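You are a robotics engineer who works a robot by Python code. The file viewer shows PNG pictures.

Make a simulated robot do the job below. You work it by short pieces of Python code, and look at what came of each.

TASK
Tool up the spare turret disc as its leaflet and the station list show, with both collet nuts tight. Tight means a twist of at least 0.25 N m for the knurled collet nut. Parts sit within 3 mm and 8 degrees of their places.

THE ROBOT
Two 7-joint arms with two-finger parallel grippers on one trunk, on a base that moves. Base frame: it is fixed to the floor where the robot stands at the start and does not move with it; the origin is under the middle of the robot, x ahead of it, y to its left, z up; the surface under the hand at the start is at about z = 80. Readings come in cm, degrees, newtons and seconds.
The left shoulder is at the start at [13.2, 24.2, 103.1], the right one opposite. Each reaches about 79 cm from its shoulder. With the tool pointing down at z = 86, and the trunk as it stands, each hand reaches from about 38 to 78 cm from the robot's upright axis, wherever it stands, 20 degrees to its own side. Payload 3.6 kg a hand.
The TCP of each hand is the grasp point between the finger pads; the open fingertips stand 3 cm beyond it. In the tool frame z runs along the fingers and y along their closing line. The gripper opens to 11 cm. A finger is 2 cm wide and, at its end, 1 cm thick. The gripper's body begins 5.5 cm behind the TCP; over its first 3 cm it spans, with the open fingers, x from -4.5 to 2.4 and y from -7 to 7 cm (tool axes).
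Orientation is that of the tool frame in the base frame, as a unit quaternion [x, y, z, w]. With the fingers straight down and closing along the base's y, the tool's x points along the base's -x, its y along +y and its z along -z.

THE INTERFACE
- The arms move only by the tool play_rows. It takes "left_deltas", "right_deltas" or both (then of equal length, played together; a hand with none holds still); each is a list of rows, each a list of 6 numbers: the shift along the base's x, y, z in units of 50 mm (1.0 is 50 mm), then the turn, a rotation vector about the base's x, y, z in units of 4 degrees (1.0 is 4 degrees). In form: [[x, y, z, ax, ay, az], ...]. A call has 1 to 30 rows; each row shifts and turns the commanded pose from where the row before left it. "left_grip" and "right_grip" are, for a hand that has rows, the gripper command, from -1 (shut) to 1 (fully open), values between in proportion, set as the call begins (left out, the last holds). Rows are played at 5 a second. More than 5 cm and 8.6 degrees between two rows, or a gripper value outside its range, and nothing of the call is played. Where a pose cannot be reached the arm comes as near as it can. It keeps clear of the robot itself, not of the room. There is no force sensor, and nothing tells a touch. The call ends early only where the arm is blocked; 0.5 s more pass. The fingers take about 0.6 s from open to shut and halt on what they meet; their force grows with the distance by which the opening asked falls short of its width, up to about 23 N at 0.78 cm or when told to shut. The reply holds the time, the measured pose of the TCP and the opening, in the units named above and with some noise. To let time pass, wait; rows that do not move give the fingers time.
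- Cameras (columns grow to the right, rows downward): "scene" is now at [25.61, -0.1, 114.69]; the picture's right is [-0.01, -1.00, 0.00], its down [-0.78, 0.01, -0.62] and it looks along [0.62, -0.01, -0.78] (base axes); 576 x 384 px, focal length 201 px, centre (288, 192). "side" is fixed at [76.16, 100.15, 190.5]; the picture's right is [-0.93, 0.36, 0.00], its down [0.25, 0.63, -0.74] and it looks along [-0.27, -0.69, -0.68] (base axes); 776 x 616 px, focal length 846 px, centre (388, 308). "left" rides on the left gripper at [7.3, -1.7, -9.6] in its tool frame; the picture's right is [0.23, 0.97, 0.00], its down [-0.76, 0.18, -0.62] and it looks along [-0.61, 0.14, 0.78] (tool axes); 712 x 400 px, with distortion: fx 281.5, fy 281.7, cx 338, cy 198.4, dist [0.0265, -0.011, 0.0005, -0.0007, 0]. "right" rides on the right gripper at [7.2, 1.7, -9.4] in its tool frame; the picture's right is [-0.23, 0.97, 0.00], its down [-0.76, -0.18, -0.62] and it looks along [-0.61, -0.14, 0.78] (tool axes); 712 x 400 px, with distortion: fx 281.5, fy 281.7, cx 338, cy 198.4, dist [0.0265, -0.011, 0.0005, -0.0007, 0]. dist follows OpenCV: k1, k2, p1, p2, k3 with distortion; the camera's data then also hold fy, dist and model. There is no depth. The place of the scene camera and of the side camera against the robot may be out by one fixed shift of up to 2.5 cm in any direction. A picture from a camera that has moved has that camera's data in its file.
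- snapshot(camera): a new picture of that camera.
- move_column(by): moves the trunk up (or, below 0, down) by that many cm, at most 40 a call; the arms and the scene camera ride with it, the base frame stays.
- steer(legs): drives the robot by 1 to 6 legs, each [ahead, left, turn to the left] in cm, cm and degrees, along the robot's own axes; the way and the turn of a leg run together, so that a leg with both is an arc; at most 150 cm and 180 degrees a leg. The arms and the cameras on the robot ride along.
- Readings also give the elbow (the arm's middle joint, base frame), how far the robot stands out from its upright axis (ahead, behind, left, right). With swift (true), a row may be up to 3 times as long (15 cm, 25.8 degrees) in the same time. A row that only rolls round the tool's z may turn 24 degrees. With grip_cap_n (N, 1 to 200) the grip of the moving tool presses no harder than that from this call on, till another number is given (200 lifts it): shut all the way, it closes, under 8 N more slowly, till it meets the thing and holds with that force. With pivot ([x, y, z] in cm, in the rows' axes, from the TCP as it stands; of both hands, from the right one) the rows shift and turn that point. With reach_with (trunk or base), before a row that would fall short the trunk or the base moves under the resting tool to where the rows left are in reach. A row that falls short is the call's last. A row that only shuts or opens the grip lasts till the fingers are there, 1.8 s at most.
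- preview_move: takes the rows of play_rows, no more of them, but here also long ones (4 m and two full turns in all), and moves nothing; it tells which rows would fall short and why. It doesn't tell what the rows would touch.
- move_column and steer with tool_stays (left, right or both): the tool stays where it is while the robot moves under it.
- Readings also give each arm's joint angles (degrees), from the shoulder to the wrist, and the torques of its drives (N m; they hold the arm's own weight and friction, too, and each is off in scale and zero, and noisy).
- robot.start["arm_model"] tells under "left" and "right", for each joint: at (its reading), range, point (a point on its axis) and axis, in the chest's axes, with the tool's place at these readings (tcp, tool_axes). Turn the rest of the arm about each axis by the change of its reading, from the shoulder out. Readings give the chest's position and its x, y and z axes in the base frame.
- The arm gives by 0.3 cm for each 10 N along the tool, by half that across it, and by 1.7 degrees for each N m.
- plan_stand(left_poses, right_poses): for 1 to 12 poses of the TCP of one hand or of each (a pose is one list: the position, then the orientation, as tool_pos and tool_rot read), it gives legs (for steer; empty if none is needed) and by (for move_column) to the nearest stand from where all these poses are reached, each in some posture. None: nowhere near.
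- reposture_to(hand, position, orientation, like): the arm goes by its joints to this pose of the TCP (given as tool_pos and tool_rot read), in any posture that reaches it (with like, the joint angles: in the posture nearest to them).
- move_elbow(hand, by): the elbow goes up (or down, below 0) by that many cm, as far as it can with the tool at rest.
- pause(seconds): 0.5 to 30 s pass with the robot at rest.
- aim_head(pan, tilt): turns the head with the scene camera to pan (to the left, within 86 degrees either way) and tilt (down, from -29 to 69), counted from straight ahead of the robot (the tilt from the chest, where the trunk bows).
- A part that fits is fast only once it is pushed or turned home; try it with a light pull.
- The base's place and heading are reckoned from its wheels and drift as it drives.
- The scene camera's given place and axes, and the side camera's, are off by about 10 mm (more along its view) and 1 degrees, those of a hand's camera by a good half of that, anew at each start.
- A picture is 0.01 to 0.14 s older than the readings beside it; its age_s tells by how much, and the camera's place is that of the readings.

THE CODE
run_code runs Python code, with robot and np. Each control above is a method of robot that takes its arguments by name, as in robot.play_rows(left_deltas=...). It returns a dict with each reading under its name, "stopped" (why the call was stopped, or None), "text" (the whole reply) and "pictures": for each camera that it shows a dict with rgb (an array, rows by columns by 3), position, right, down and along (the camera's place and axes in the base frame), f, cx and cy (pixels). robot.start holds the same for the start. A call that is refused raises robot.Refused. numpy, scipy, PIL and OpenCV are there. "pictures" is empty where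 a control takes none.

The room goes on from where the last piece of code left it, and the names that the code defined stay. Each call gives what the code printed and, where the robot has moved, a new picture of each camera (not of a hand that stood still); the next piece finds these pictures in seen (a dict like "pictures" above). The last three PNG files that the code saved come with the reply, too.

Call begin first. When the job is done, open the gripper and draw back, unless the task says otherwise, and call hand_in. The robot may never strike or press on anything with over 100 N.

Request:
begin()

```text
The code runs in /workdir/runs/start0.
time_s: 0.0
left_tool_pos: [39.64, 11.51, 112.32]
left_tool_rot: [-0.001, 1.0, -0.001, -0.001]
left_width: 11.01
left_joint angles: [147.2, 31.5, -80.0, 106.1, -98.9, 136.2, -146.9]
left_joint torques: [11.55, -0.05, 6.25, -3.62, 0.01, 0.1, 0.01]
left_elbow: [34.65, 38.13, 120.92]
right_tool_pos: [36.42, -19.04, 110.7]
right_tool_rot: [0.0, 1.0, 0.0, -0.002]
right_width: 10.99
right_joint angles: [144.7, 46.7, -75.2, 118.5, -102.0, 143.5, -152.8]
right_joint torques: [9.91, -3.67, 6.26, -2.9, -0.01, 0.0, 0.0]
right_elbow: [31.69, -45.06, 117.57]
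trunk travel left (down, up): [-15.0, 61.3]
robot x, y, heading: [0.13, 0.05, -0.3]
stands out: [45.3, 27.0, 44.4, 51.8]
chest position: [11.3, -0.0, 103.65]
chest axes: [[0.9497, 0.0, -0.3132], [0.0, 1.0, 0.0], [0.3132, 0.0, 0.9497]]
head pan, tilt: [-0.5, 51.5]
at 0 s; pictures: scene, right, left, side
```

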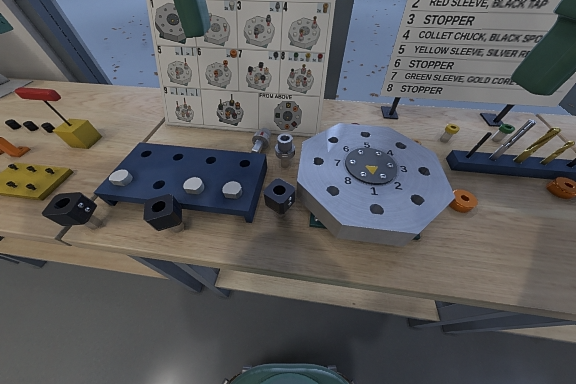

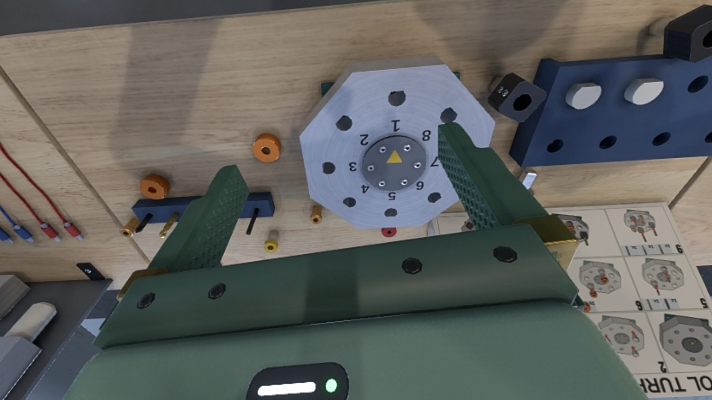

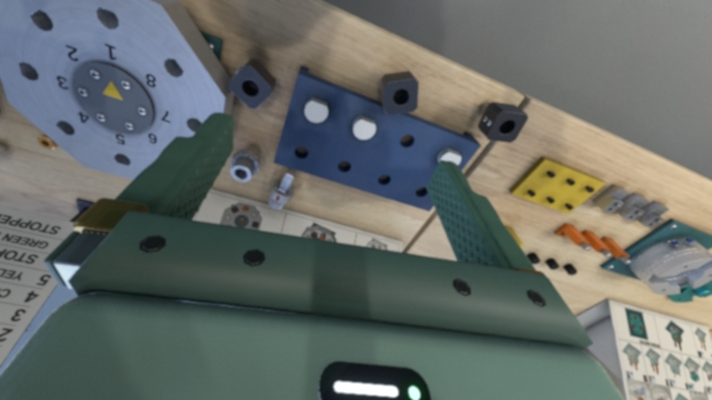

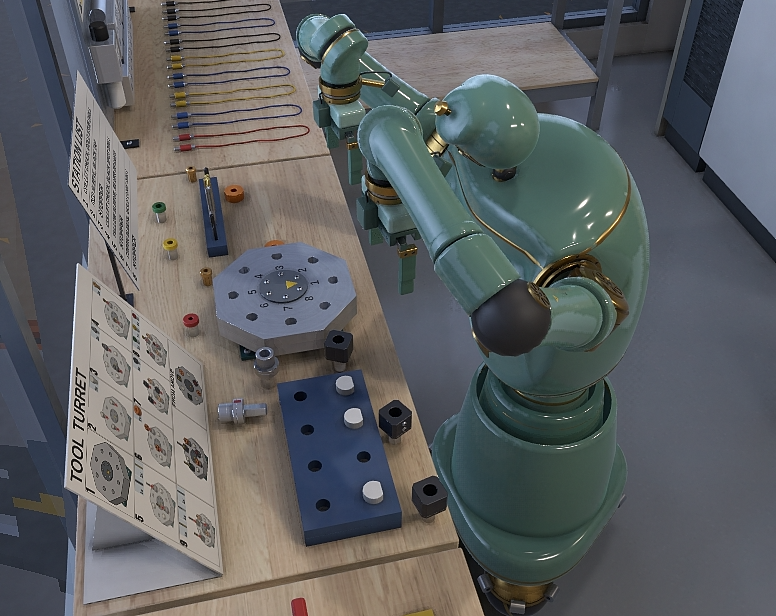

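```python
import numpy as np, cv2
from PIL import Image
print(robot.start.keys())
for k,v in robot.start['pictures'].items():
    print(k, {a:(b if a!='rgb' else b.shape) for a,b in v.items()})
print(robot.start['arm_model'])
print([m for m in dir(robot) if not m.startswith('_')])
def save(img,name,box=None,s=1):
    if isinstance(img,dict): img=img['rgb']
    im=Image.fromarray(np.asarray(img).astype(np.uint8))
    if box: im=im.crop(box)
    if s!=1: im=im.resize((int(im.width*s),int(im.height*s)),Image.BICUBIC)
    im.save(name)
P=robot.start['pictures']
save(P['scene'],'a.png',None,2.5)
save(P['side'],'b.png',(50,50,500,616),2.2)
```

```text
dict_keys(['stopped', 'text', 'time_s', 'left_tool_pos', 'left_tool_rot', 'left_width', 'left_joint angles', 'left_joint torques', 'left_elbow', 'right_tool_pos', 'right_tool_rot', 'right_width', 'right_joint angles', 'right_joint torques', 'right_elbow', 'trunk travel left (down, up)', 'robot x, y, heading', 'stands out', 'chest position', 'chest axes', 'head pan, tilt', 'pictures', 'arm_model'])
scene {'position': array([ 2.5610e+01, -1.0000e-01,  1.1469e+02]), 'right': array([-0.0095, -1.    ,  0.    ]), 'down': array([-0.7828,  0.0075, -0.6222]), 'along': array([ 0.6221, -0.0059, -0.7829]), 'f': 200.7, 'cx': 288.0, 'cy': 192.0, 'age_s': 0.045, 'rgb': (384, 576, 3)}
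right {'position': array([ 29.41, -17.28, 120.03]), 'right': array([2.288e-01, 9.735e-01, 6.000e-04]), 'down': array([ 0.7614, -0.1793,  0.623 ]), 'along': array([ 0.6066, -0.1421, -0.7823]), 'f': 281.5, 'cx': 338.0, 'cy': 198.4, 'fy': 281.7, 'dist': array([ 0.0265, -0.011 ,  0.0005, -0.0007,  0.    ]), 'model': 'radial', 'age_s': 0.046, 'rgb': (400, 712, 3)}
left {'position': array([ 32.38,   9.68, 121.98]), 'right': array([-0.2284,  0.9735, -0.0012]), 'down': array([0.7622, 0.1796, 0.622 ]), 'along': array([ 0.6058,  0.1411, -0.7831]), 'f': 281.5, 'cx': 338.0, 'cy': 198.4, 'fy': 281.7, 'dist': array([ 0.0265, -0.011 ,  0.0005, -0.0007,  0.    ]), 'model': 'radial', 'age_s': 0.037, 'rgb': (400, 712, 3)}
side {'position': array([ 76.16, 100.15, 190.5 ]), 'right': array([-0.9311,  0.3647,  0.    ]), 'down': array([ 0.2466,  0.6296, -0.7367]), 'along': array([-0.2687, -0.686 , -0.6762]), 'f': 846.2, 'cx': 388.0, 'cy': 308.0, 'age_s': 0.021, 'rgb': (616, 776, 3)}
{'left': {'at': [147.16, 31.53, -79.97, 106.11, -98.94, 136.22, -146.88], 'range': [[-66.0, 170.0], [-23.0, 147.0], [-147.0, 147.0], [2.0, 144.0], [-164.0, 164.0], [-164.0, 164.0], [-172.0, 172.0]], 'point': [[1.93, 17.37, 0.01], [1.93, 24.18, 0.01], [6.25, 29.07, 6.72], [16.72, 38.04, 23.9], [18.12, 30.06, 29.17], [18.1, 11.43, 35.19], [19.82, 11.42, 29.97]], 'axis': [[0.0, -1.0, 0.0], [-0.8405, 0.0, 0.5418], [-0.4618, -0.523, -0.7164], [0.877, -0.1484, -0.457], [0.0007, 0.9515, -0.3076], [0.2933, 0.7264, 0.6215], [-0.3117, 0.0014, 0.9502]], 'slides': [False, False, False, False, False, False, False], 'tcp': [24.02, 11.4, 17.14], 'tool_axes': [[-0.9502, -0.001, -0.3117], [-0.0005, 1.0, -0.0016], [0.3117, -0.0014, -0.9502]]}, 'right': {'at': [144.71, 46.7, -75.19, 118.55, -102.04, 143.55, -152.76], 'range': [[-66.0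, 170.0], [-23.0, 147.0], [-147.0, 147.0], [2.0, 144.0], [-164.0, 164.0], [-164.0, 164.0], [-172.0, 172.0]], 'point': [[1.93, -17.36, 0.01], [1.93, -24.17, 0.01], [5.63, -30.98, 5.25], [14.85, -44.94, 19.59], [16.0, -37.3, 25.41], [15.69, -19.09, 32.59], [17.41, -19.08, 27.37]], 'axis': [[0.0, -1.0, 0.0], [0.8166, 0.0, -0.5772], [0.3959, -0.7277, 0.5601], [-0.8969, -0.1753, 0.4061], [-0.0159, 0.9302, 0.3666], [-0.2203, 0.7699, -0.5989], [0.3127, 0.0003, -0.9499]], 'slides': [False, False, False, False, False, False, False], 'tcp': [21.63, -19.08, 14.55], 'tool_axes': [[-0.9499, -0.0002, -0.3127], [-0.0003, 1.0, 0.0002], [0.3127, 0.0003, -0.9499]]}}
['Refused', 'start']
at 0 s; pictures: a.png, b.png
```

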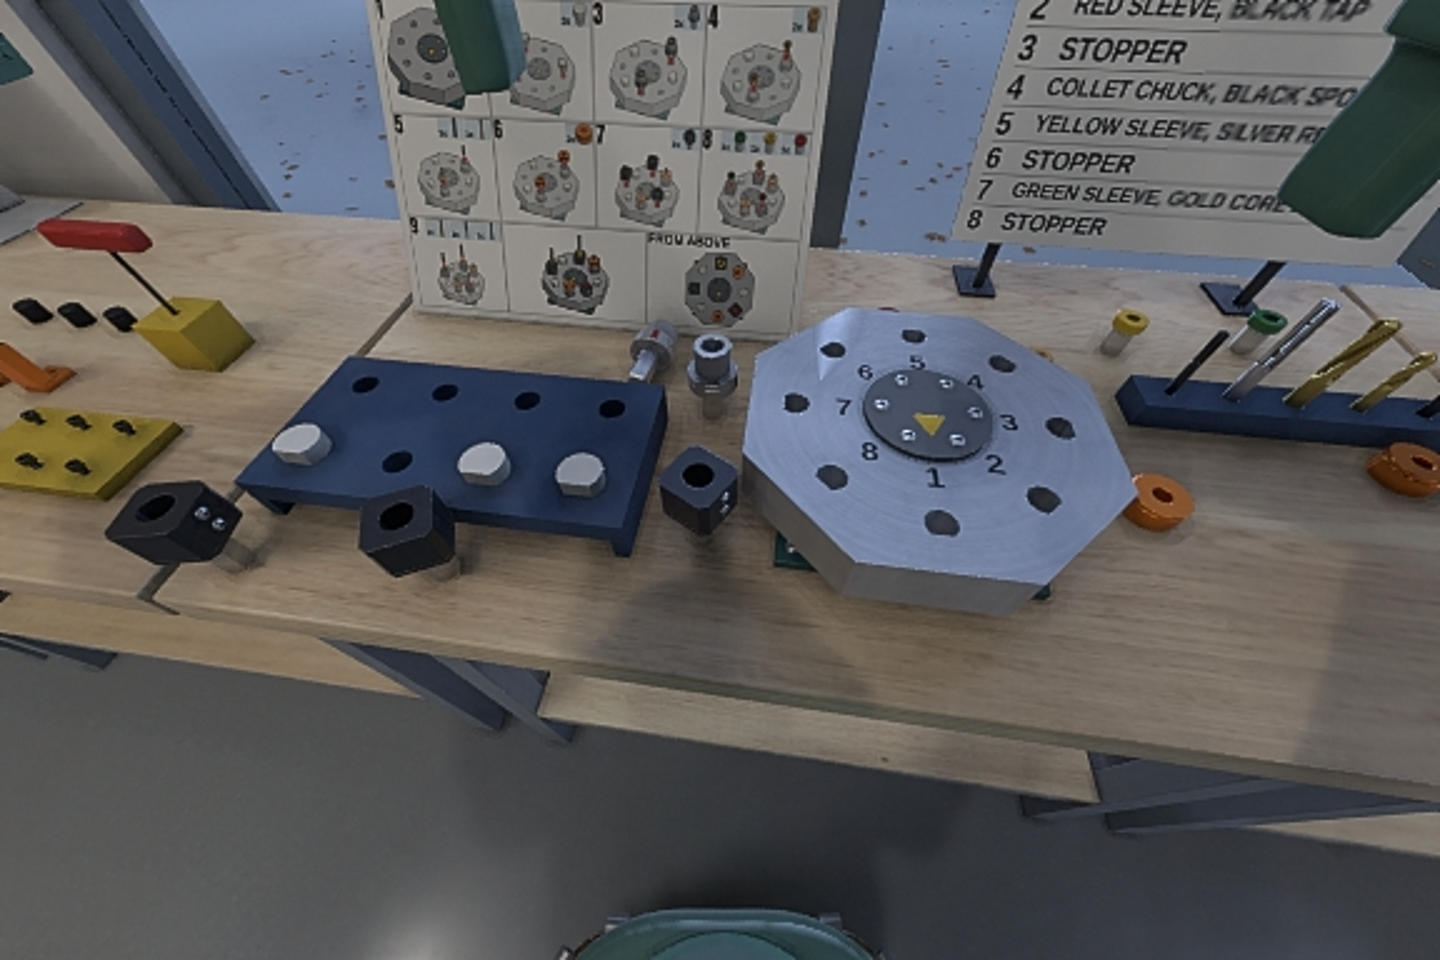

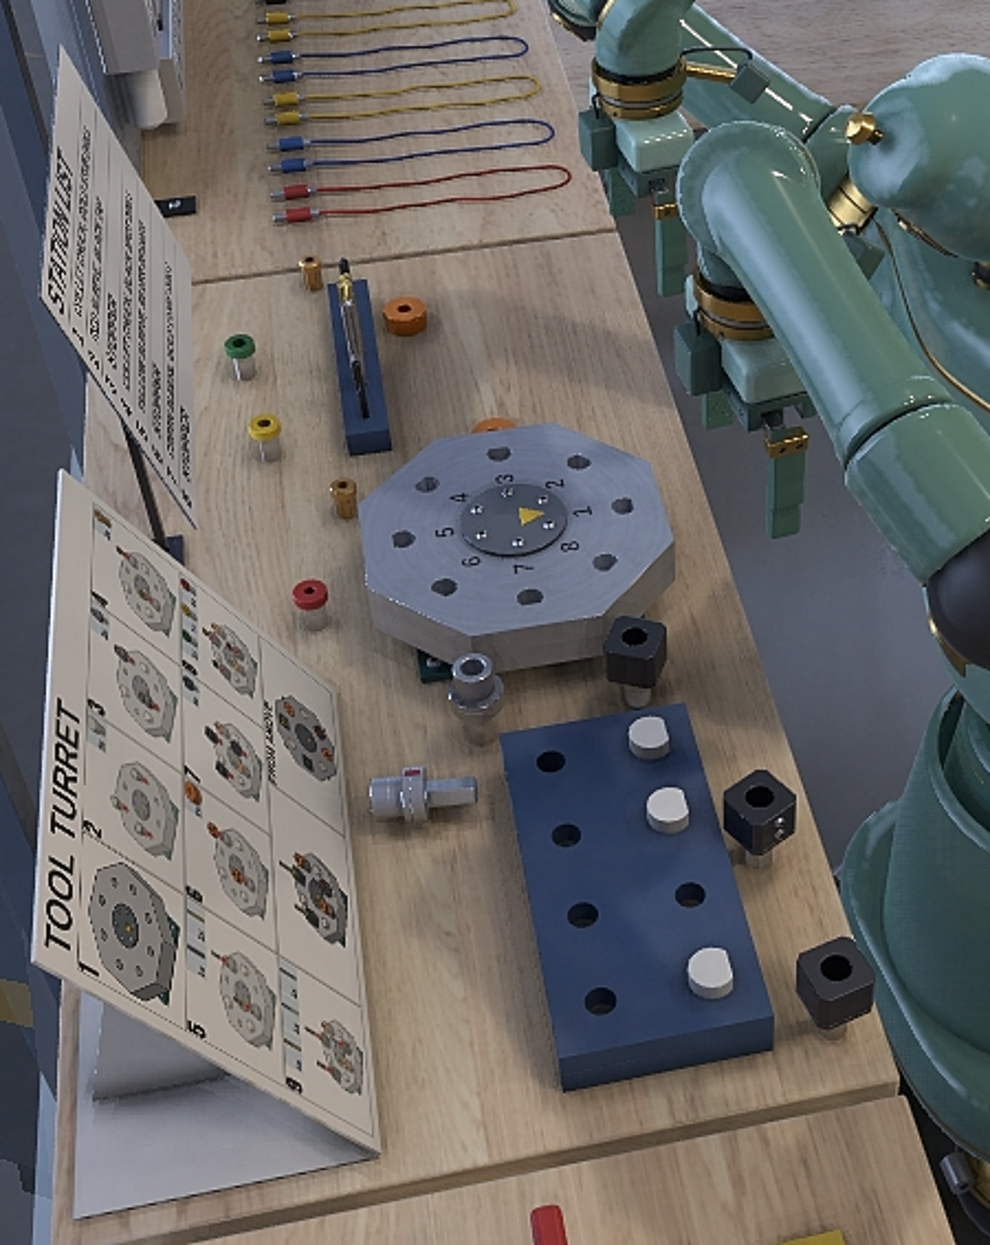

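```python
r=robot.aim_head(pan=-30,tilt=15)
print(r['text'])
p=robot.snapshot(camera='scene')
print(p.keys())
save(p['pictures']['scene'],'a.png',None,2.5)
r=robot.aim_head(pan=10,tilt=20)
p=robot.snapshot(camera='scene')
save(p['pictures']['scene'],'b.png',None,2.5)
```

```text
time_s: 1.4
left_tool_pos: [39.68, 11.5, 112.32]
left_tool_rot: [-0.001, 1.0, -0.001, -0.001]
left_width: 11.01
left_joint angles: [147.2, 31.5, -80.0, 106.0, -99.0, 136.2, -147.0]
left_joint torques: [11.78, -0.59, 6.34, -3.68, 0.01, 0.06, 0.03]
left_elbow: [34.65, 38.13, 120.92]
right_tool_pos: [36.46, -19.05, 110.7]
right_tool_rot: [0.0, 1.0, 0.0, -0.002]
right_width: 10.99
right_joint angles: [144.7, 46.7, -75.3, 118.5, -102.1, 143.6, -152.9]
right_joint torques: [9.89, -3.69, 6.44, -3.18, -0.01, 0.01, 0.03]
right_elbow: [31.69, -45.06, 117.57]
trunk travel left (down, up): [-15.0, 61.3]
robot x, y, heading: [0.13, 0.05, -0.3]
stands out: [45.4, 27.0, 44.4, 51.8]
chest position: [11.3, -0.01, 103.65]
chest axes: [[0.9497, 0.0, -0.3132], [0.0, 1.0, 0.0001], [0.3132, -0.0001, 0.9497]]
head pan, tilt: [-29.9, 14.9]
dict_keys(['stopped', 'text', 'taken', 'pictures'])
at 3 s; pictures: scene, side, a.png, b.png
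```

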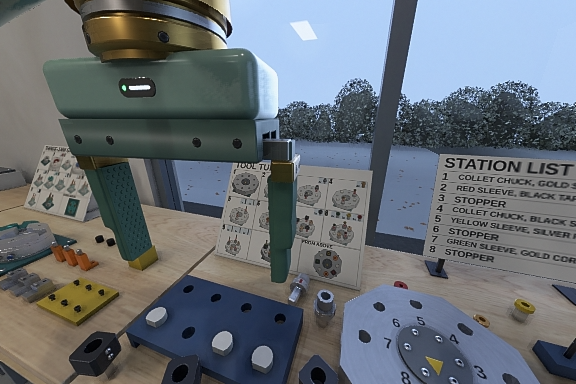

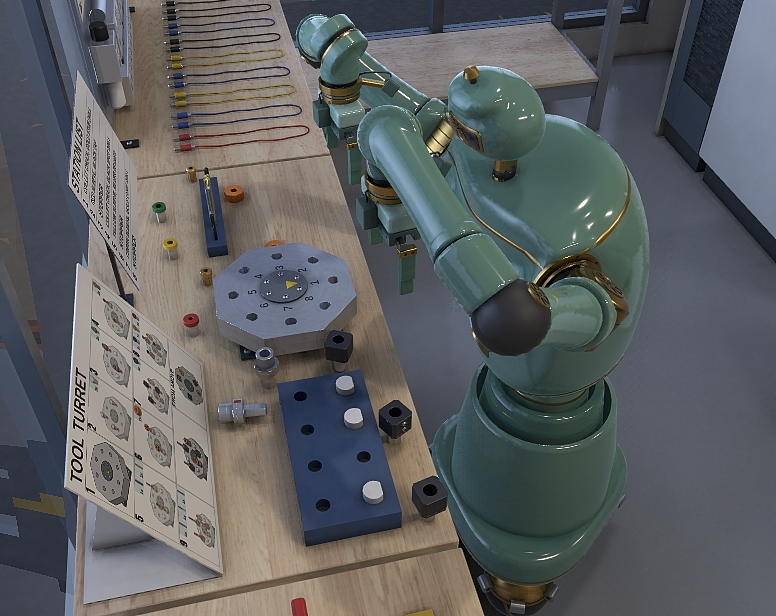

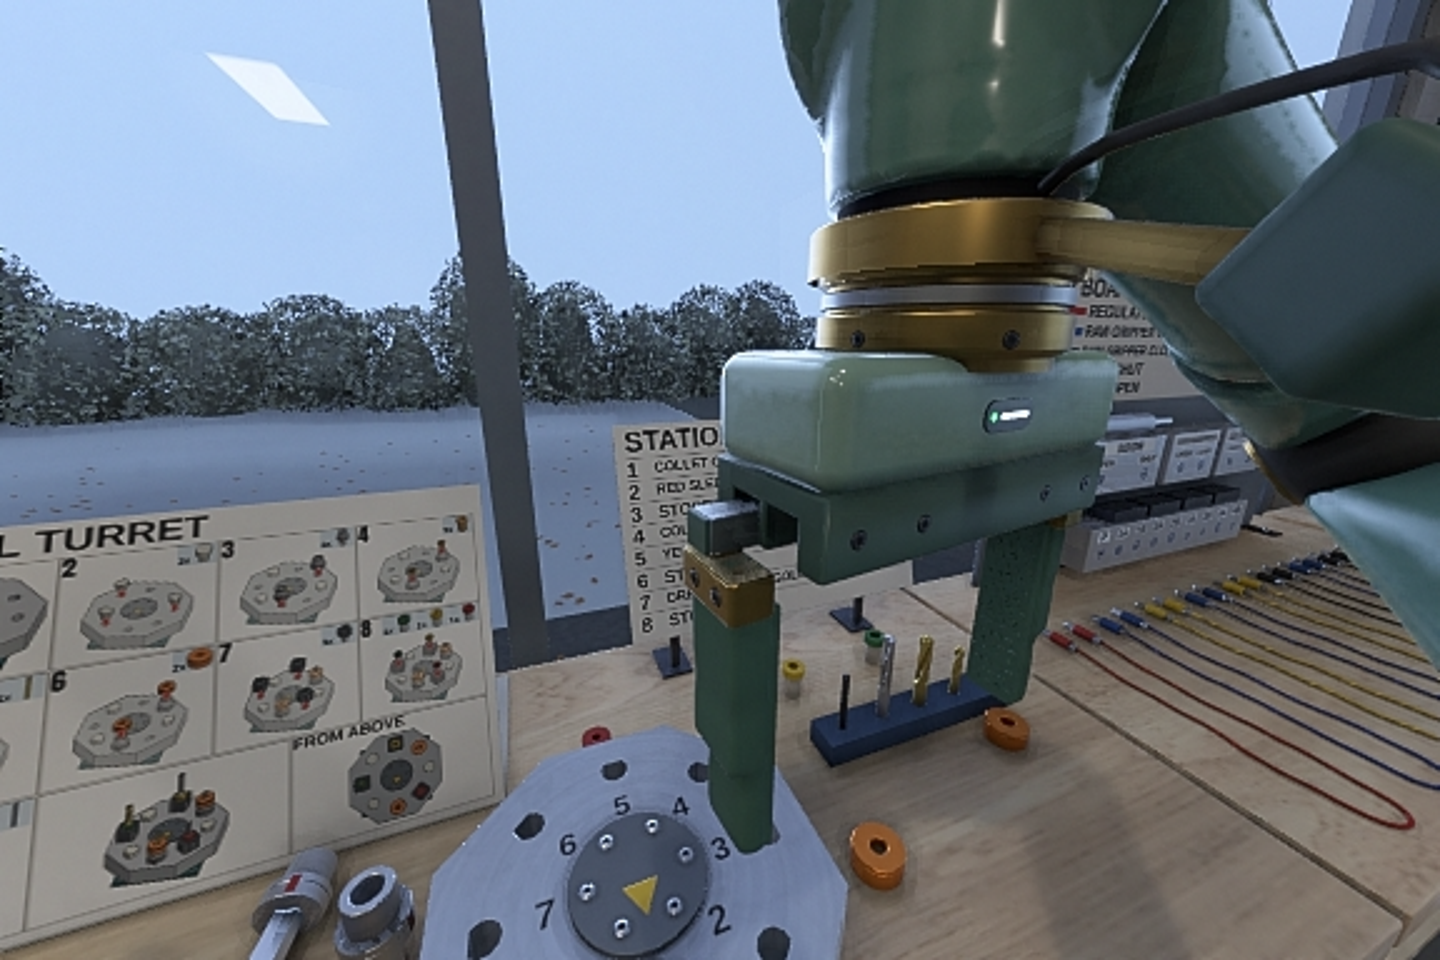

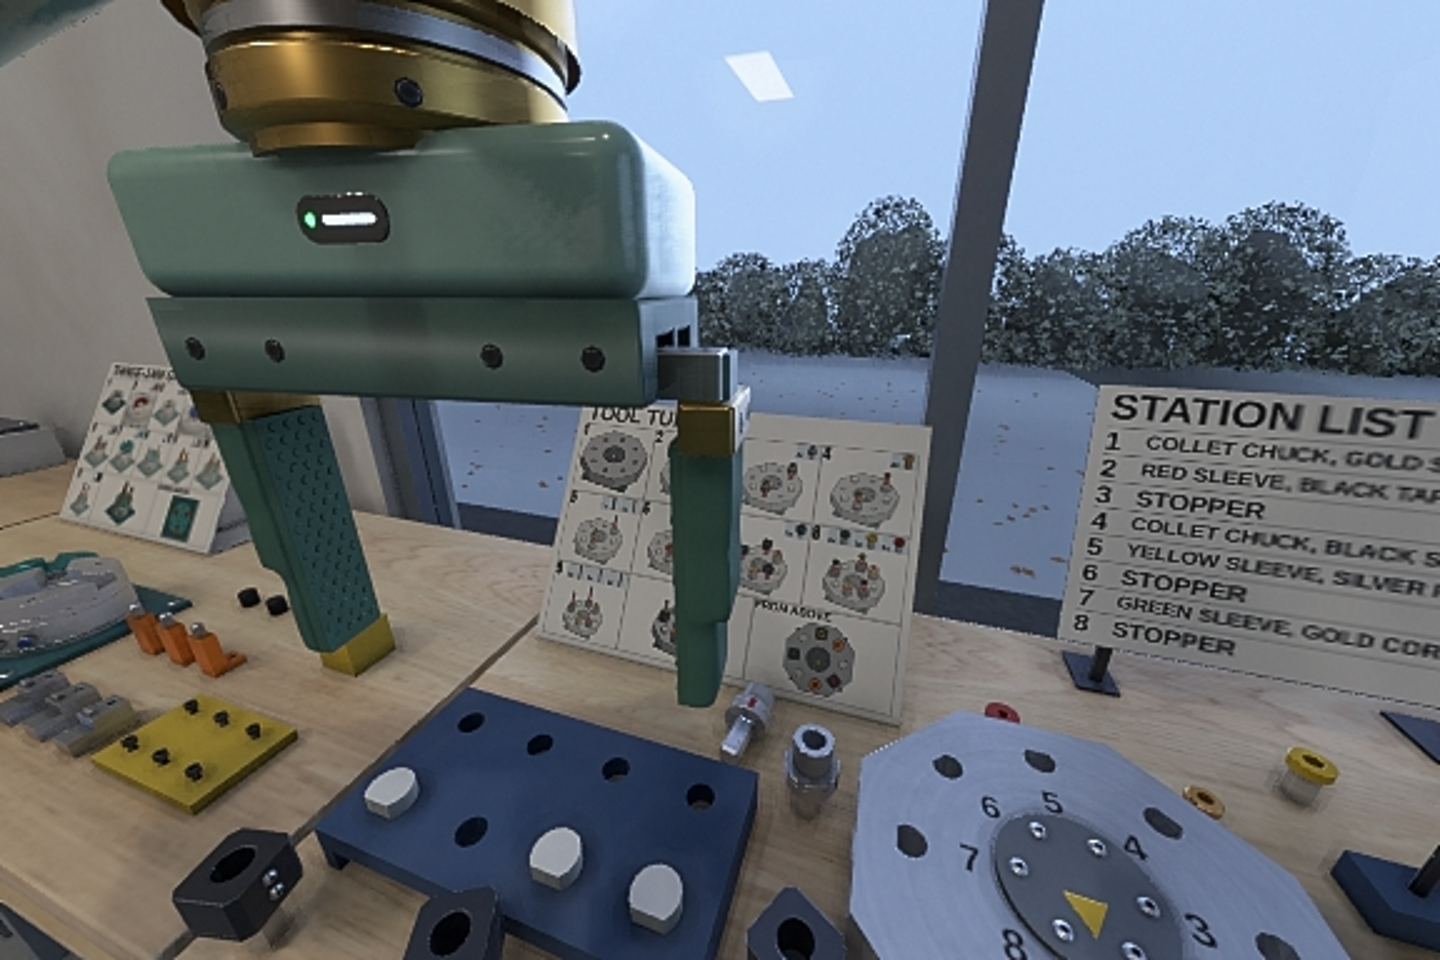

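```python
from scipy.spatial.transform import Rotation as Rot
from scipy.optimize import least_squares
import time
S=dict(robot.start)
def upd(r):
    for k,v in r.items():
        if k not in('pictures',): S[k]=v
    return r
upd(r)
def pose(h):
    return np.array(S[h+'_tool_pos'],float), Rot.from_quat(S[h+'_tool_rot'])
DOWN=Rot.from_quat([0,1,0,0])
def Rz(a): return Rot.from_euler('z',a,degrees=True)
def Ry(a): return Rot.from_euler('y',a,degrees=True)
def Rx(a): return Rot.from_euler('x',a,degrees=True)
def ori(yaw=0,pitch=0,roll=0):
    # pitch>0: fingers lean forward (+x before yaw)
    return Rz(yaw)*Ry(-pitch)*Rx(roll)*DOWN
def mkrows(p0,R0,p1,R1,step=3.0,astep=6.0,n=None):
    d=np.array(p1,float)-p0; rv=np.degrees((R1*R0.inv()).as_rotvec())
    if n is None: n=int(max(1,np.ceil(np.linalg.norm(d)/step),np.ceil(np.linalg.norm(rv)/astep)))
    return [list(d/n/5)+list(rv/n/4)]*n
def brief(h):
    p,R=pose(h)
    e=(R*DOWN.inv()).as_euler('ZYX',degrees=True)
    print(h,'t',S['time_s'],'pos',np.round(p,2),'ypr',np.round([e[0],-e[1],e[2]],1),'w',S[h+'_width'],'J',S[h+'_joint angles'],'stop',S.get('stopped'))
def prev(h,p1,R1):
    p0,R0=pose(h)
    rows=mkrows(p0,R0,p1,R1,step=4.5,astep=8)
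    r=robot.preview_move(**{h+'_deltas':rows[:30]})
    return r['text']
print(prev('right',[50,-30,105],ori(0,50)))
print(prev('left',[40,30,112],ori(0,0)))
```

```text
every row is in reach
left hand would fall short: row 4, 5 (row 4: joint 1, 7 at its end (1 is at the shoulder); short by 0.4 cm and 0.0 degrees; another posture of the arm reaches the last pose; with reach_with the robot looks for a place from which the rows are in reach)
at 3 s; pictures: scene, side
```

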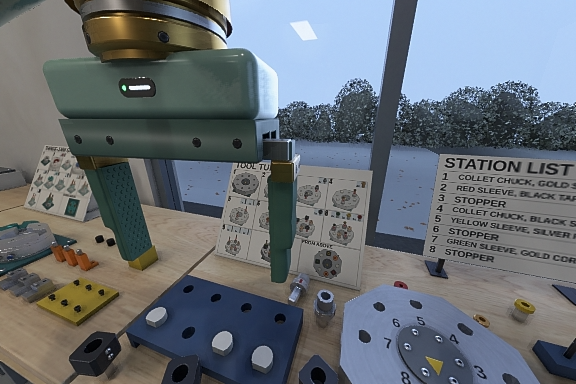

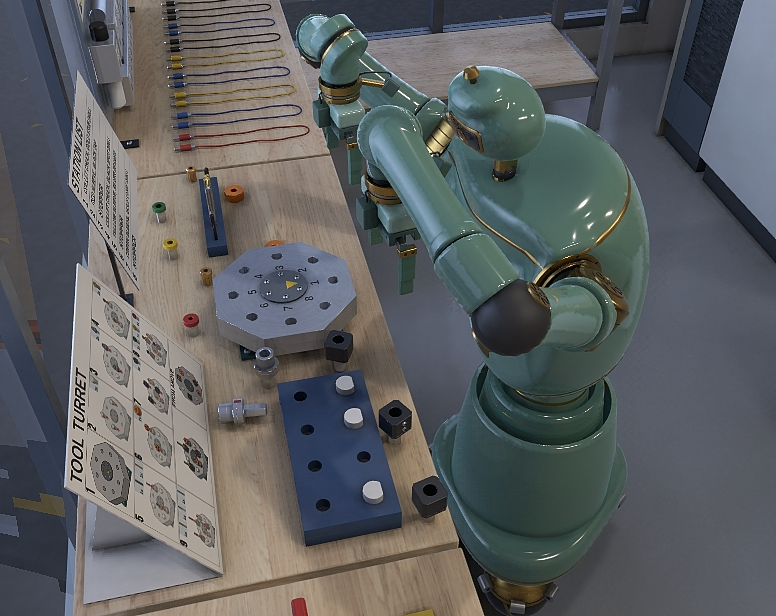

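```python
def Kof(c):
    return np.array([[c['f'],0,c['cx']],[0,c.get('fy',c['f']),c['cy']],[0,0,1]]), np.array(c.get('dist',np.zeros(5)),float)
def Rc(c):
    M=np.array([c['right'],c['down'],c['along']],float).T
    U,_,Vt=np.linalg.svd(M); return U@Vt
def ray(c,uv):
    K,D=Kof(c)
    xy=cv2.undistortPoints(np.array([[uv]],float),K,D)[0,0]
    d=Rc(c)@np.array([xy[0],xy[1],1.]); return np.array(c['position'],float),d/np.linalg.norm(d)
def onz(c,uv,z):
    o,d=ray(c,uv); return o+d*(z-o[2])/d[2]
def proj(c,X):
    K,D=Kof(c); X=np.atleast_2d(np.array(X,float))
    Y=(X-np.array(c['position']))@Rc(c)
    uv,_=cv2.projectPoints(Y,np.zeros(3),np.zeros(3),K,D)
    return uv[:,0]
def tri(obs):
    A=np.zeros((3,3));b=np.zeros(3)
    rs=[ray(c,uv) for c,uv in obs]
    for o,d in rs:
        M=np.eye(3)-np.outer(d,d);A+=M;b+=M@o
    X=np.linalg.solve(A,b)
    return X,[float(np.linalg.norm(np.cross(X-o,d))) for o,d in rs]
np.set_printoptions(precision=2,suppress=True,linewidth=160)
sc,sd,rc,lc=P['scene'],P['side'],P['right'],P['left']
for n,o in dict(h1=[(sc,(376.5,209)),(sd,(333,280)),(rc,(397,98)),(lc,(107,18))],
  h5=[(sc,(365,134)),(sd,(233,295)),(rc,(391,212)),(lc,(122,159))],
  h3=[(sc,(424,171)),(sd,(276,256)),(rc,(329,168)),(lc,(29,71))],
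  nut1=[(sc,(465,198)),(rc,(266,148))],
  nut2=[(sc,(568,185)),(rc,(153,186)),(sd,(234,191))],
  stop=[(sc,(232,188)),(rc,(583,96)),(sd,(345,384)),(lc,(316,110))],
  leafBR=[(sc,(319,134)),(sd,(204,363))],
  leafBL=[(sc,(166,125)),(sd,(222,574))],
  listBL=[(sc,(381,95)),(sd,(139,291))],
  ).items():
    print(n,*tri(o))
sc2=p['pictures']['scene']
print('leafTR',tri([(sc2,(372,171)),(sd,(78,264))]))
print('listTL',tri([(sc2,(440,154)),(sd,(69,185))]))
```

```text
h1 [ 41.95 -13.3   88.55] [0.9062125304739452, 0.7315506501558625, 0.468710621955109, 1.3213827942756435]
h5 [ 59.9  -15.96  88.32] [1.5951690221311665, 0.9728262240783375, 1.1472277943705944, 1.4611540348102807]
h3 [ 49.57 -23.42  88.57] [1.2614713586018584, 1.143563763172907, 0.9369457575163131, 1.4807622930263147]
nut1 [ 44.97 -30.16  87.56] [0.5654902069293404, 0.565490206929335]
nut2 [ 50.44 -54.35  83.81] [1.2429187477365977, 2.3482771901210997, 1.3687759473604284]
stop [47.78  9.42 86.08] [1.279187120863464, 0.8717385052137784, 0.505167487691073, 1.3249941720858858]
leafBR [68.92 -8.01 83.26] [0.6583524909488613, 0.6583524909488697]
leafBL [75.23 33.47 82.5 ] [0.11712561382229902, 0.117125613822276]
listBL [ 76.26 -23.76  89.65] [0.6462737378859235, 0.6462737378859399]
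leafTR (array([ 83.91, -10.61, 107.94]), [0.2693369790037527, 0.2693369790037635])
listTL (array([ 82.46, -25.07, 113.03]), [0.35806624315182006, 0.3580662431518121])
at 3 s; pictures: none, as the robot has not moved
```

```python
CMD={h:pose(h) for h in('left','right')}
def play(h,rows,**kw):
    out=None
    for i in range(0,len(rows),30):
        a={h+'_deltas':[list(map(float,x)) for x in rows[i:i+30]]}
        k=dict(kw)
        if 'grip' in k: a[h+'_grip']=float(k.pop('grip'))
        out=upd(robot.play_rows(**a,**k))
        if out['stopped']:
            print('STOPPED',out['stopped']); break
    return out
def goto(h,p1,R1=None,step=3.0,astep=6.0,show=True,**kw):
    p0,R0=pose(h)
    if R1 is None: R1=R0
    r=play(h,mkrows(p0,R0,p1,R1,step,astep),**kw)
    if show: brief(h)
    return r
def snap(c):
    return robot.snapshot(camera=c)['pictures'][c]
def rot180(c): return c['rgb'][::-1,::-1]
print(prev('right',[56,-42,114],ori(0,50)))
r=goto('right',[56,-42,114],ori(0,50))
print(r['text'])
c=snap('right'); save(rot180(c),'a.png',None,2)
```

```text
right hand would fall short: row 6, 7 (row 6: joint 1, 7 at its end (1 is at the shoulder); short by 3.4 cm and 5.0 degrees; another posture of the arm reaches the last pose; with reach_with the robot looks for a place from which the rows are in reach)
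right t 4.9 pos [ 50.25 -34.96 112.82] ypr [-0.4 35.2 -0. ] w 10.99 J [167.4, 69.2, -108.2, 113.3, -116.6, 110.8, -172.8] stop None
time_s: 4.9
left_tool_pos: [39.67, 11.51, 112.33]
left_tool_rot: [-0.001, 1.0, -0.001, -0.001]
left_width: 11.01
left_joint angles: [147.1, 31.5, -80.0, 106.1, -99.0, 136.2, -146.9]
left_joint torques: [12.01, -0.72, 6.27, -3.71, 0.01, 0.07, 0.01]
left_elbow: [34.65, 38.13, 120.92]
right_tool_pos: [50.25, -34.96, 112.82]
right_tool_rot: [0.003, 0.953, -0.001, 0.302]
right_width: 10.99
right_joint angles: [167.4, 69.2, -108.2, 113.3, -116.6, 110.8, -172.8]
right_joint torques: [7.4, -11.6, 8.24, -2.44, -0.34, -0.45, 0.02]
right_elbow: [21.21, -52.28, 114.24]
right hand out of reach, approached as far as the arm can: row 8 (row 8: joint 1, 7 at its end (1 is at the shoulder); short by 1.1 cm and 1.0 degrees)
right joints allow a turn about the tool's z of: [360.0, 0.0]
trunk travel left (down, up): [-15.0, 61.3]
robot x, y, heading: [0.13, 0.05, -0.3]
stands out: [52.8, 27.0, 44.4, 59.4]
chest position: [11.26, -0.0, 103.69]
chest axes: [[0.9499, 0.0, -0.3125], [0.0, 1.0, 0.0], [0.3125, 0.0, 0.9499]]
head pan, tilt: [10.0, 19.9]
at 5 s; pictures: scene, right, side, a.png
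```

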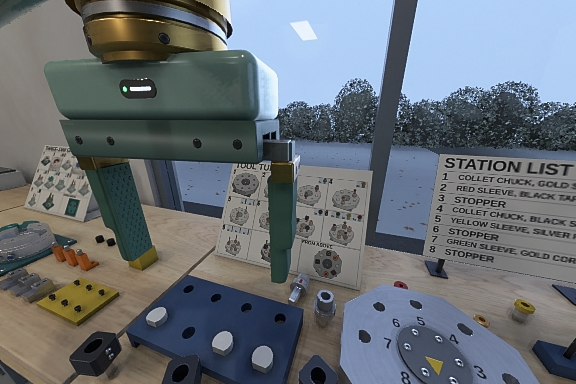

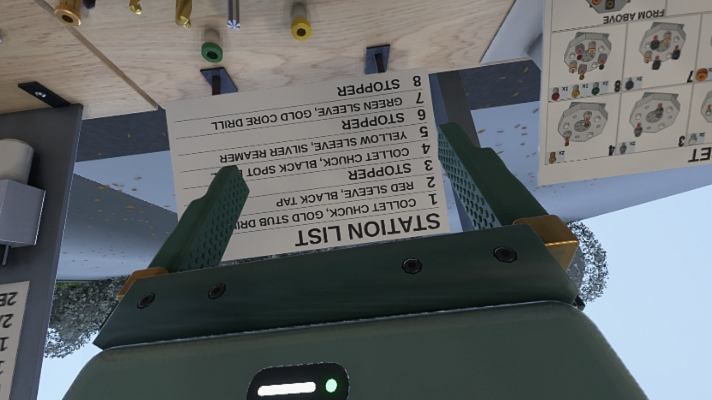

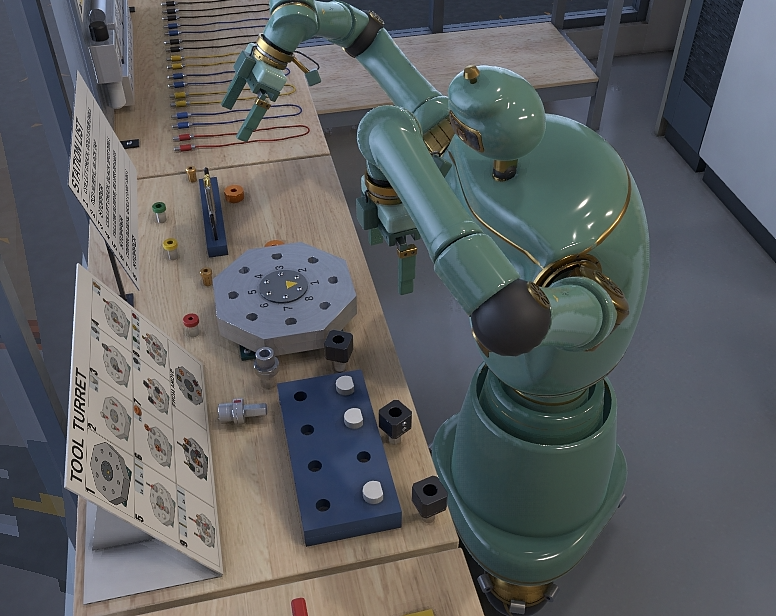

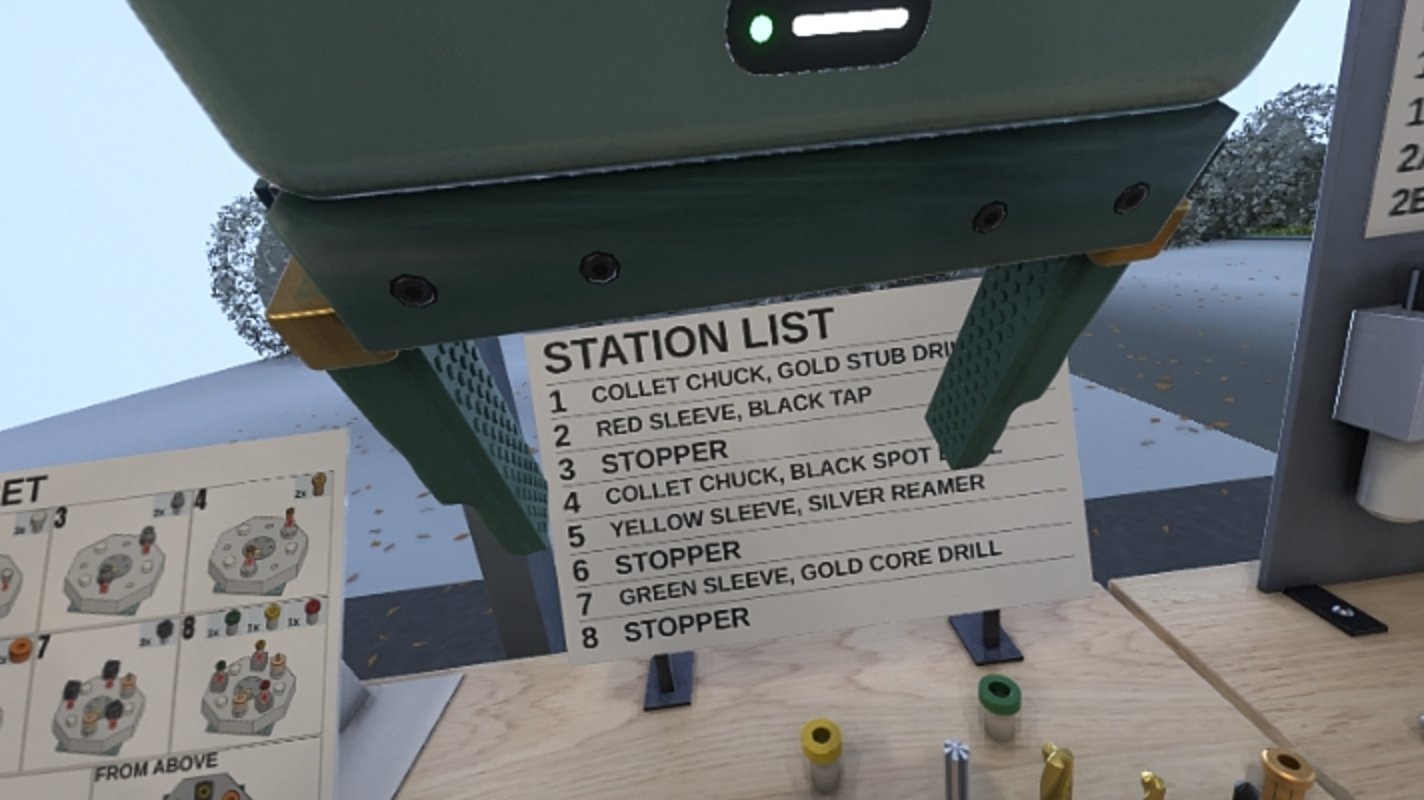

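```python
AM=robot.start['arm_model']
def chest():
    return np.array(S['chest position'],float), np.array(S['chest axes'],float).T
def rodr(a,t):
    K=np.array([[0,-a[2],a[1]],[a[2],0,-a[0]],[-a[1],a[0],0]])
    return np.eye(3)+np.sin(t)*K+(1-np.cos(t))*K@K
AMn={h:dict(at=np.array(AM[h]['at']),rg=np.array(AM[h]['range']),pt=np.array(AM[h]['point']),ax=np.array([np.array(a)/np.linalg.norm(a) for a in AM[h]['axis']]),tcp=np.array(AM[h]['tcp']),R=Rot.from_matrix(np.array(AM[h]['tool_axes']).T).as_matrix()) for h in AM}
def fk(h,q,ch=None,full=False):
    m=AMn[h]; cp,cR=ch if ch is not None else chest()
    R=cR.copy();t=cp.copy();pts=[];axs=[]
    for i in range(7):
        pts.append(R@m['pt'][i]+t);axs.append(R@m['ax'][i])
        Ri=rodr(m['ax'][i],np.radians(q[i]-m['at'][i]))
        t=t+R@(m['pt'][i]-Ri@m['pt'][i]);R=R@Ri
    p=R@m['tcp']+t;Rt=R@m['R']
    if full: return p,Rt,np.array(pts),np.array(axs)
    return p,Rt
print(fk('right',S['right_joint angles']),pose('right')[0],pose('right')[1].as_matrix())
def ik(h,p,R,q0,ch=None,it=80,center=0.05,qref=None):
    m=AMn[h];q=np.array(q0,float);Rm=R.as_matrix();lo,hi=m['rg'].T
    mid=(lo+hi)/2;half=(hi-lo)/2
    for k in range(it):
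        pp,RR,pts,axs=fk(h,q,ch,True)
        e=np.r_[p-pp,20*Rot.from_matrix(Rm@RR.T).as_rotvec()]
        J=np.vstack([np.cross(axs,pp-pts).T,20*axs.T])
        Ji=J.T@np.linalg.inv(J@J.T+1.0*np.eye(6))
        dq=Ji@e
        if k<it-10:
            u=(q-mid)/half
            g=-center*3*u**5 if qref is None else center*np.radians(np.array(qref)-q)
            dq+= (np.eye(7)-np.linalg.pinv(J)@J)@g
        n=np.abs(dq).max()
        if n>0.3:dq*=0.3/n
        q=np.clip(q+np.degrees(dq),lo,hi)
    pp,RR=fk(h,q,ch)
    err=np.linalg.norm(p-pp)+20*np.linalg.norm(Rot.from_matrix(Rm@RR.T).as_rotvec())
    return q,err,float(np.min(np.minimum(q-lo,hi-q)))
def iks(h,p,R,ch=None,n=25):
    m=AMn[h];out=[];rng=np.random.default_rng(0)
    for i in range(n):
        q,e,mg=ik(h,np.array(p,float),R,rng.uniform(*m['rg'].T),ch,center=0.15)
        if e<0.1 and not any(np.abs(q-o[0]).max()<25 for o in out): out.append((q,mg,fk(h,q,ch,True)[2][3]))
    return sorted(out,key=lambda o:-o[1])
t0=time.time()
cp,cR=chest()
for dz in(0,20):
  for pp in ([51,-15,92],):
    print(dz,pp)
    for q,mg,el in iks('right',pp,ori(0),(cp+[0,0,dz],cR if dz==0 else np.eye(3))): print(np.round(q),round(mg),el)
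print(time.time()-t0)
```

```text
(array([ 50.16, -34.94, 112.83]), array([[-0.82,  0.01,  0.57],
       [ 0.01,  1.  , -0.  ],
       [-0.57,  0.  , -0.82]])) [ 50.25 -34.96 112.82] [[-0.82  0.01  0.58]
 [ 0.01  1.   -0.  ]
 [-0.58 -0.   -0.82]]
0 [51, -15, 92]
[ 130.   37. -103.  109. -105.  103. -143.] 29 [ 37.93 -40.78 112.54]
[ 106.   37.  -73.  109.  143. -134.  122.] 21 [ 39.84 -40.5  103.05]
[-41. 145.  66. 109. 140. -93.  94.] 2 [ 36.97 -39.8  116.04]
[ -38.  146.   62.  109.  -92.   90. -142.] 1 [ 36.62 -39.35 117.17]
20 [51, -15, 92]
[  71.   37.  -89.  106.  104. -101.  101.] 38 [ 38.33 -40.71 114.99]
[  90.   34. -114.  106. -119.   79. -129.] 33 [ 40.57 -39.36 122.65]
5.282127380371094
at 5 s; pictures: none, as the robot has not moved
```

```python
r=upd(robot.move_column(by=20))
print(r['text'])
```

```text
time_s: 7.9
left_tool_pos: [39.61, 11.33, 132.22]
left_tool_rot: [0.001, 1.0, 0.0, -0.003]
left_width: 11.01
left_joint angles: [140.2, 27.8, -96.4, 92.9, -95.6, 128.2, -158.5]
left_joint torques: [13.39, -0.41, 6.88, -3.94, 0.04, 0.16, 0.0]
left_elbow: [26.81, 36.03, 143.31]
right_tool_pos: [50.3, -34.91, 132.67]
right_tool_rot: [0.004, 0.953, 0.0, 0.302]
right_width: 10.99
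right_joint angles: [150.4, 60.5, -113.4, 100.5, -112.2, 98.4, -172.1]
right_joint torques: [11.16, -9.46, 9.39, -2.06, -0.32, -0.32, 0.03]
right_elbow: [17.05, -50.09, 137.31]
trunk travel left (down, up): [-35.0, 41.3]
robot x, y, heading: [0.13, 0.05, -0.3]
stands out: [52.8, 27.0, 42.8, 57.3]
chest position: [3.8, -0.0, 123.72]
chest axes: [[0.9943, 0.0, -0.1068], [0.0, 1.0, 0.0001], [0.1068, -0.0001, 0.9943]]
head pan, tilt: [10.0, 19.9]
at 8 s; pictures: scene, right, left, side
```

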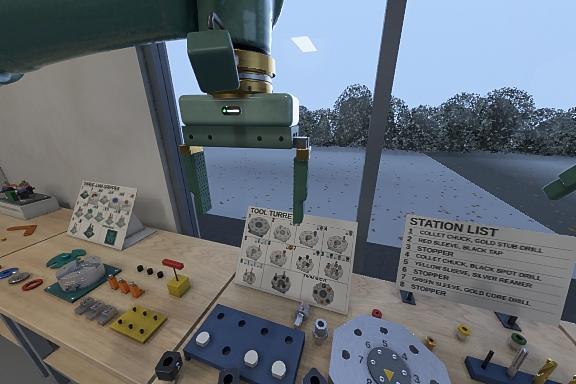

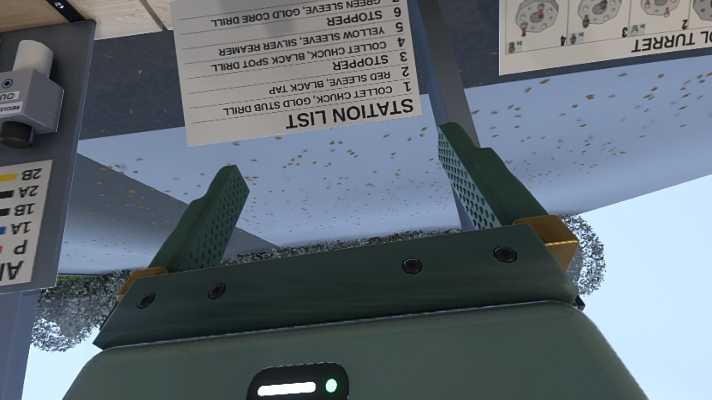

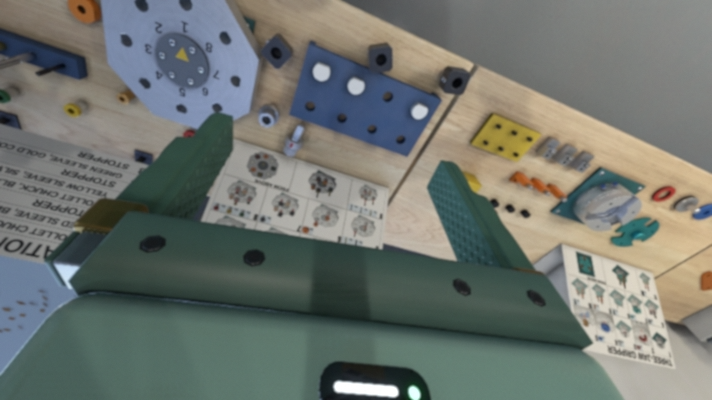

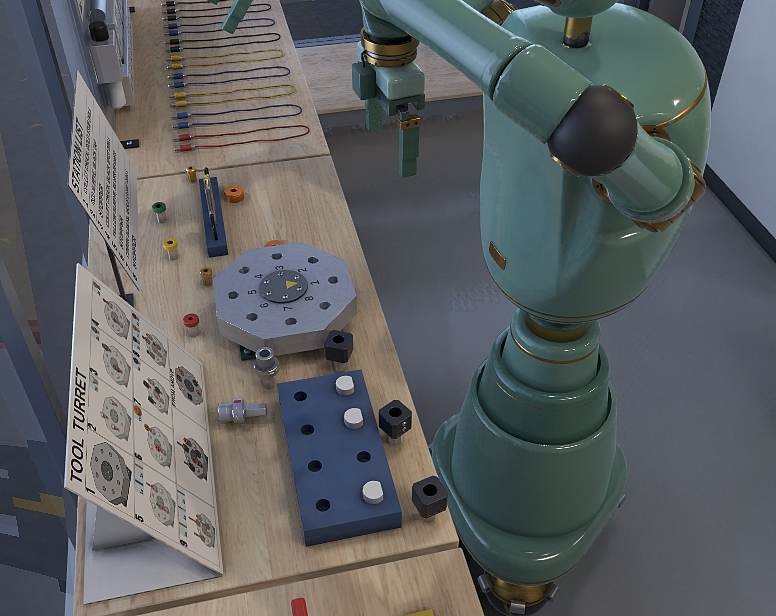

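```python
print(prev('left',[38,42,112],ori(10,0)))
print(prev('right',[56,5,110],ori(0,30)))
r=goto('left',[38,42,112],ori(10,0))
r=goto('right',[54,5,110],ori(0,30))
c=snap('right'); save(rot180(c),'a.png',None,2)
```

```text
left hand would fall short: row 9 (row 9: joint 3, 7 at its end (1 is at the shoulder); short by 1.8 cm and 0.0 degrees; another posture of the arm reaches the last pose; with reach_with the robot looks for a place from which the rows are in reach)
every row is in reach
left t 11.0 pos [ 38.1   40.75 112.61] ypr [10.   0.3 -0.3] w 11.01 J [158.7, 75.7, -144.8, 115.2, -111.4, 110.3, -172.9] stop None
right t 14.8 pos [ 54.08   5.29 110.14] ypr [ 0.2 29.8  0.1] w 10.99 J [115.9, 0.1, -108.8, 83.3, -122.3, 83.3, -117.9] stop None
at 15 s; pictures: scene, right, left, side, a.png
```

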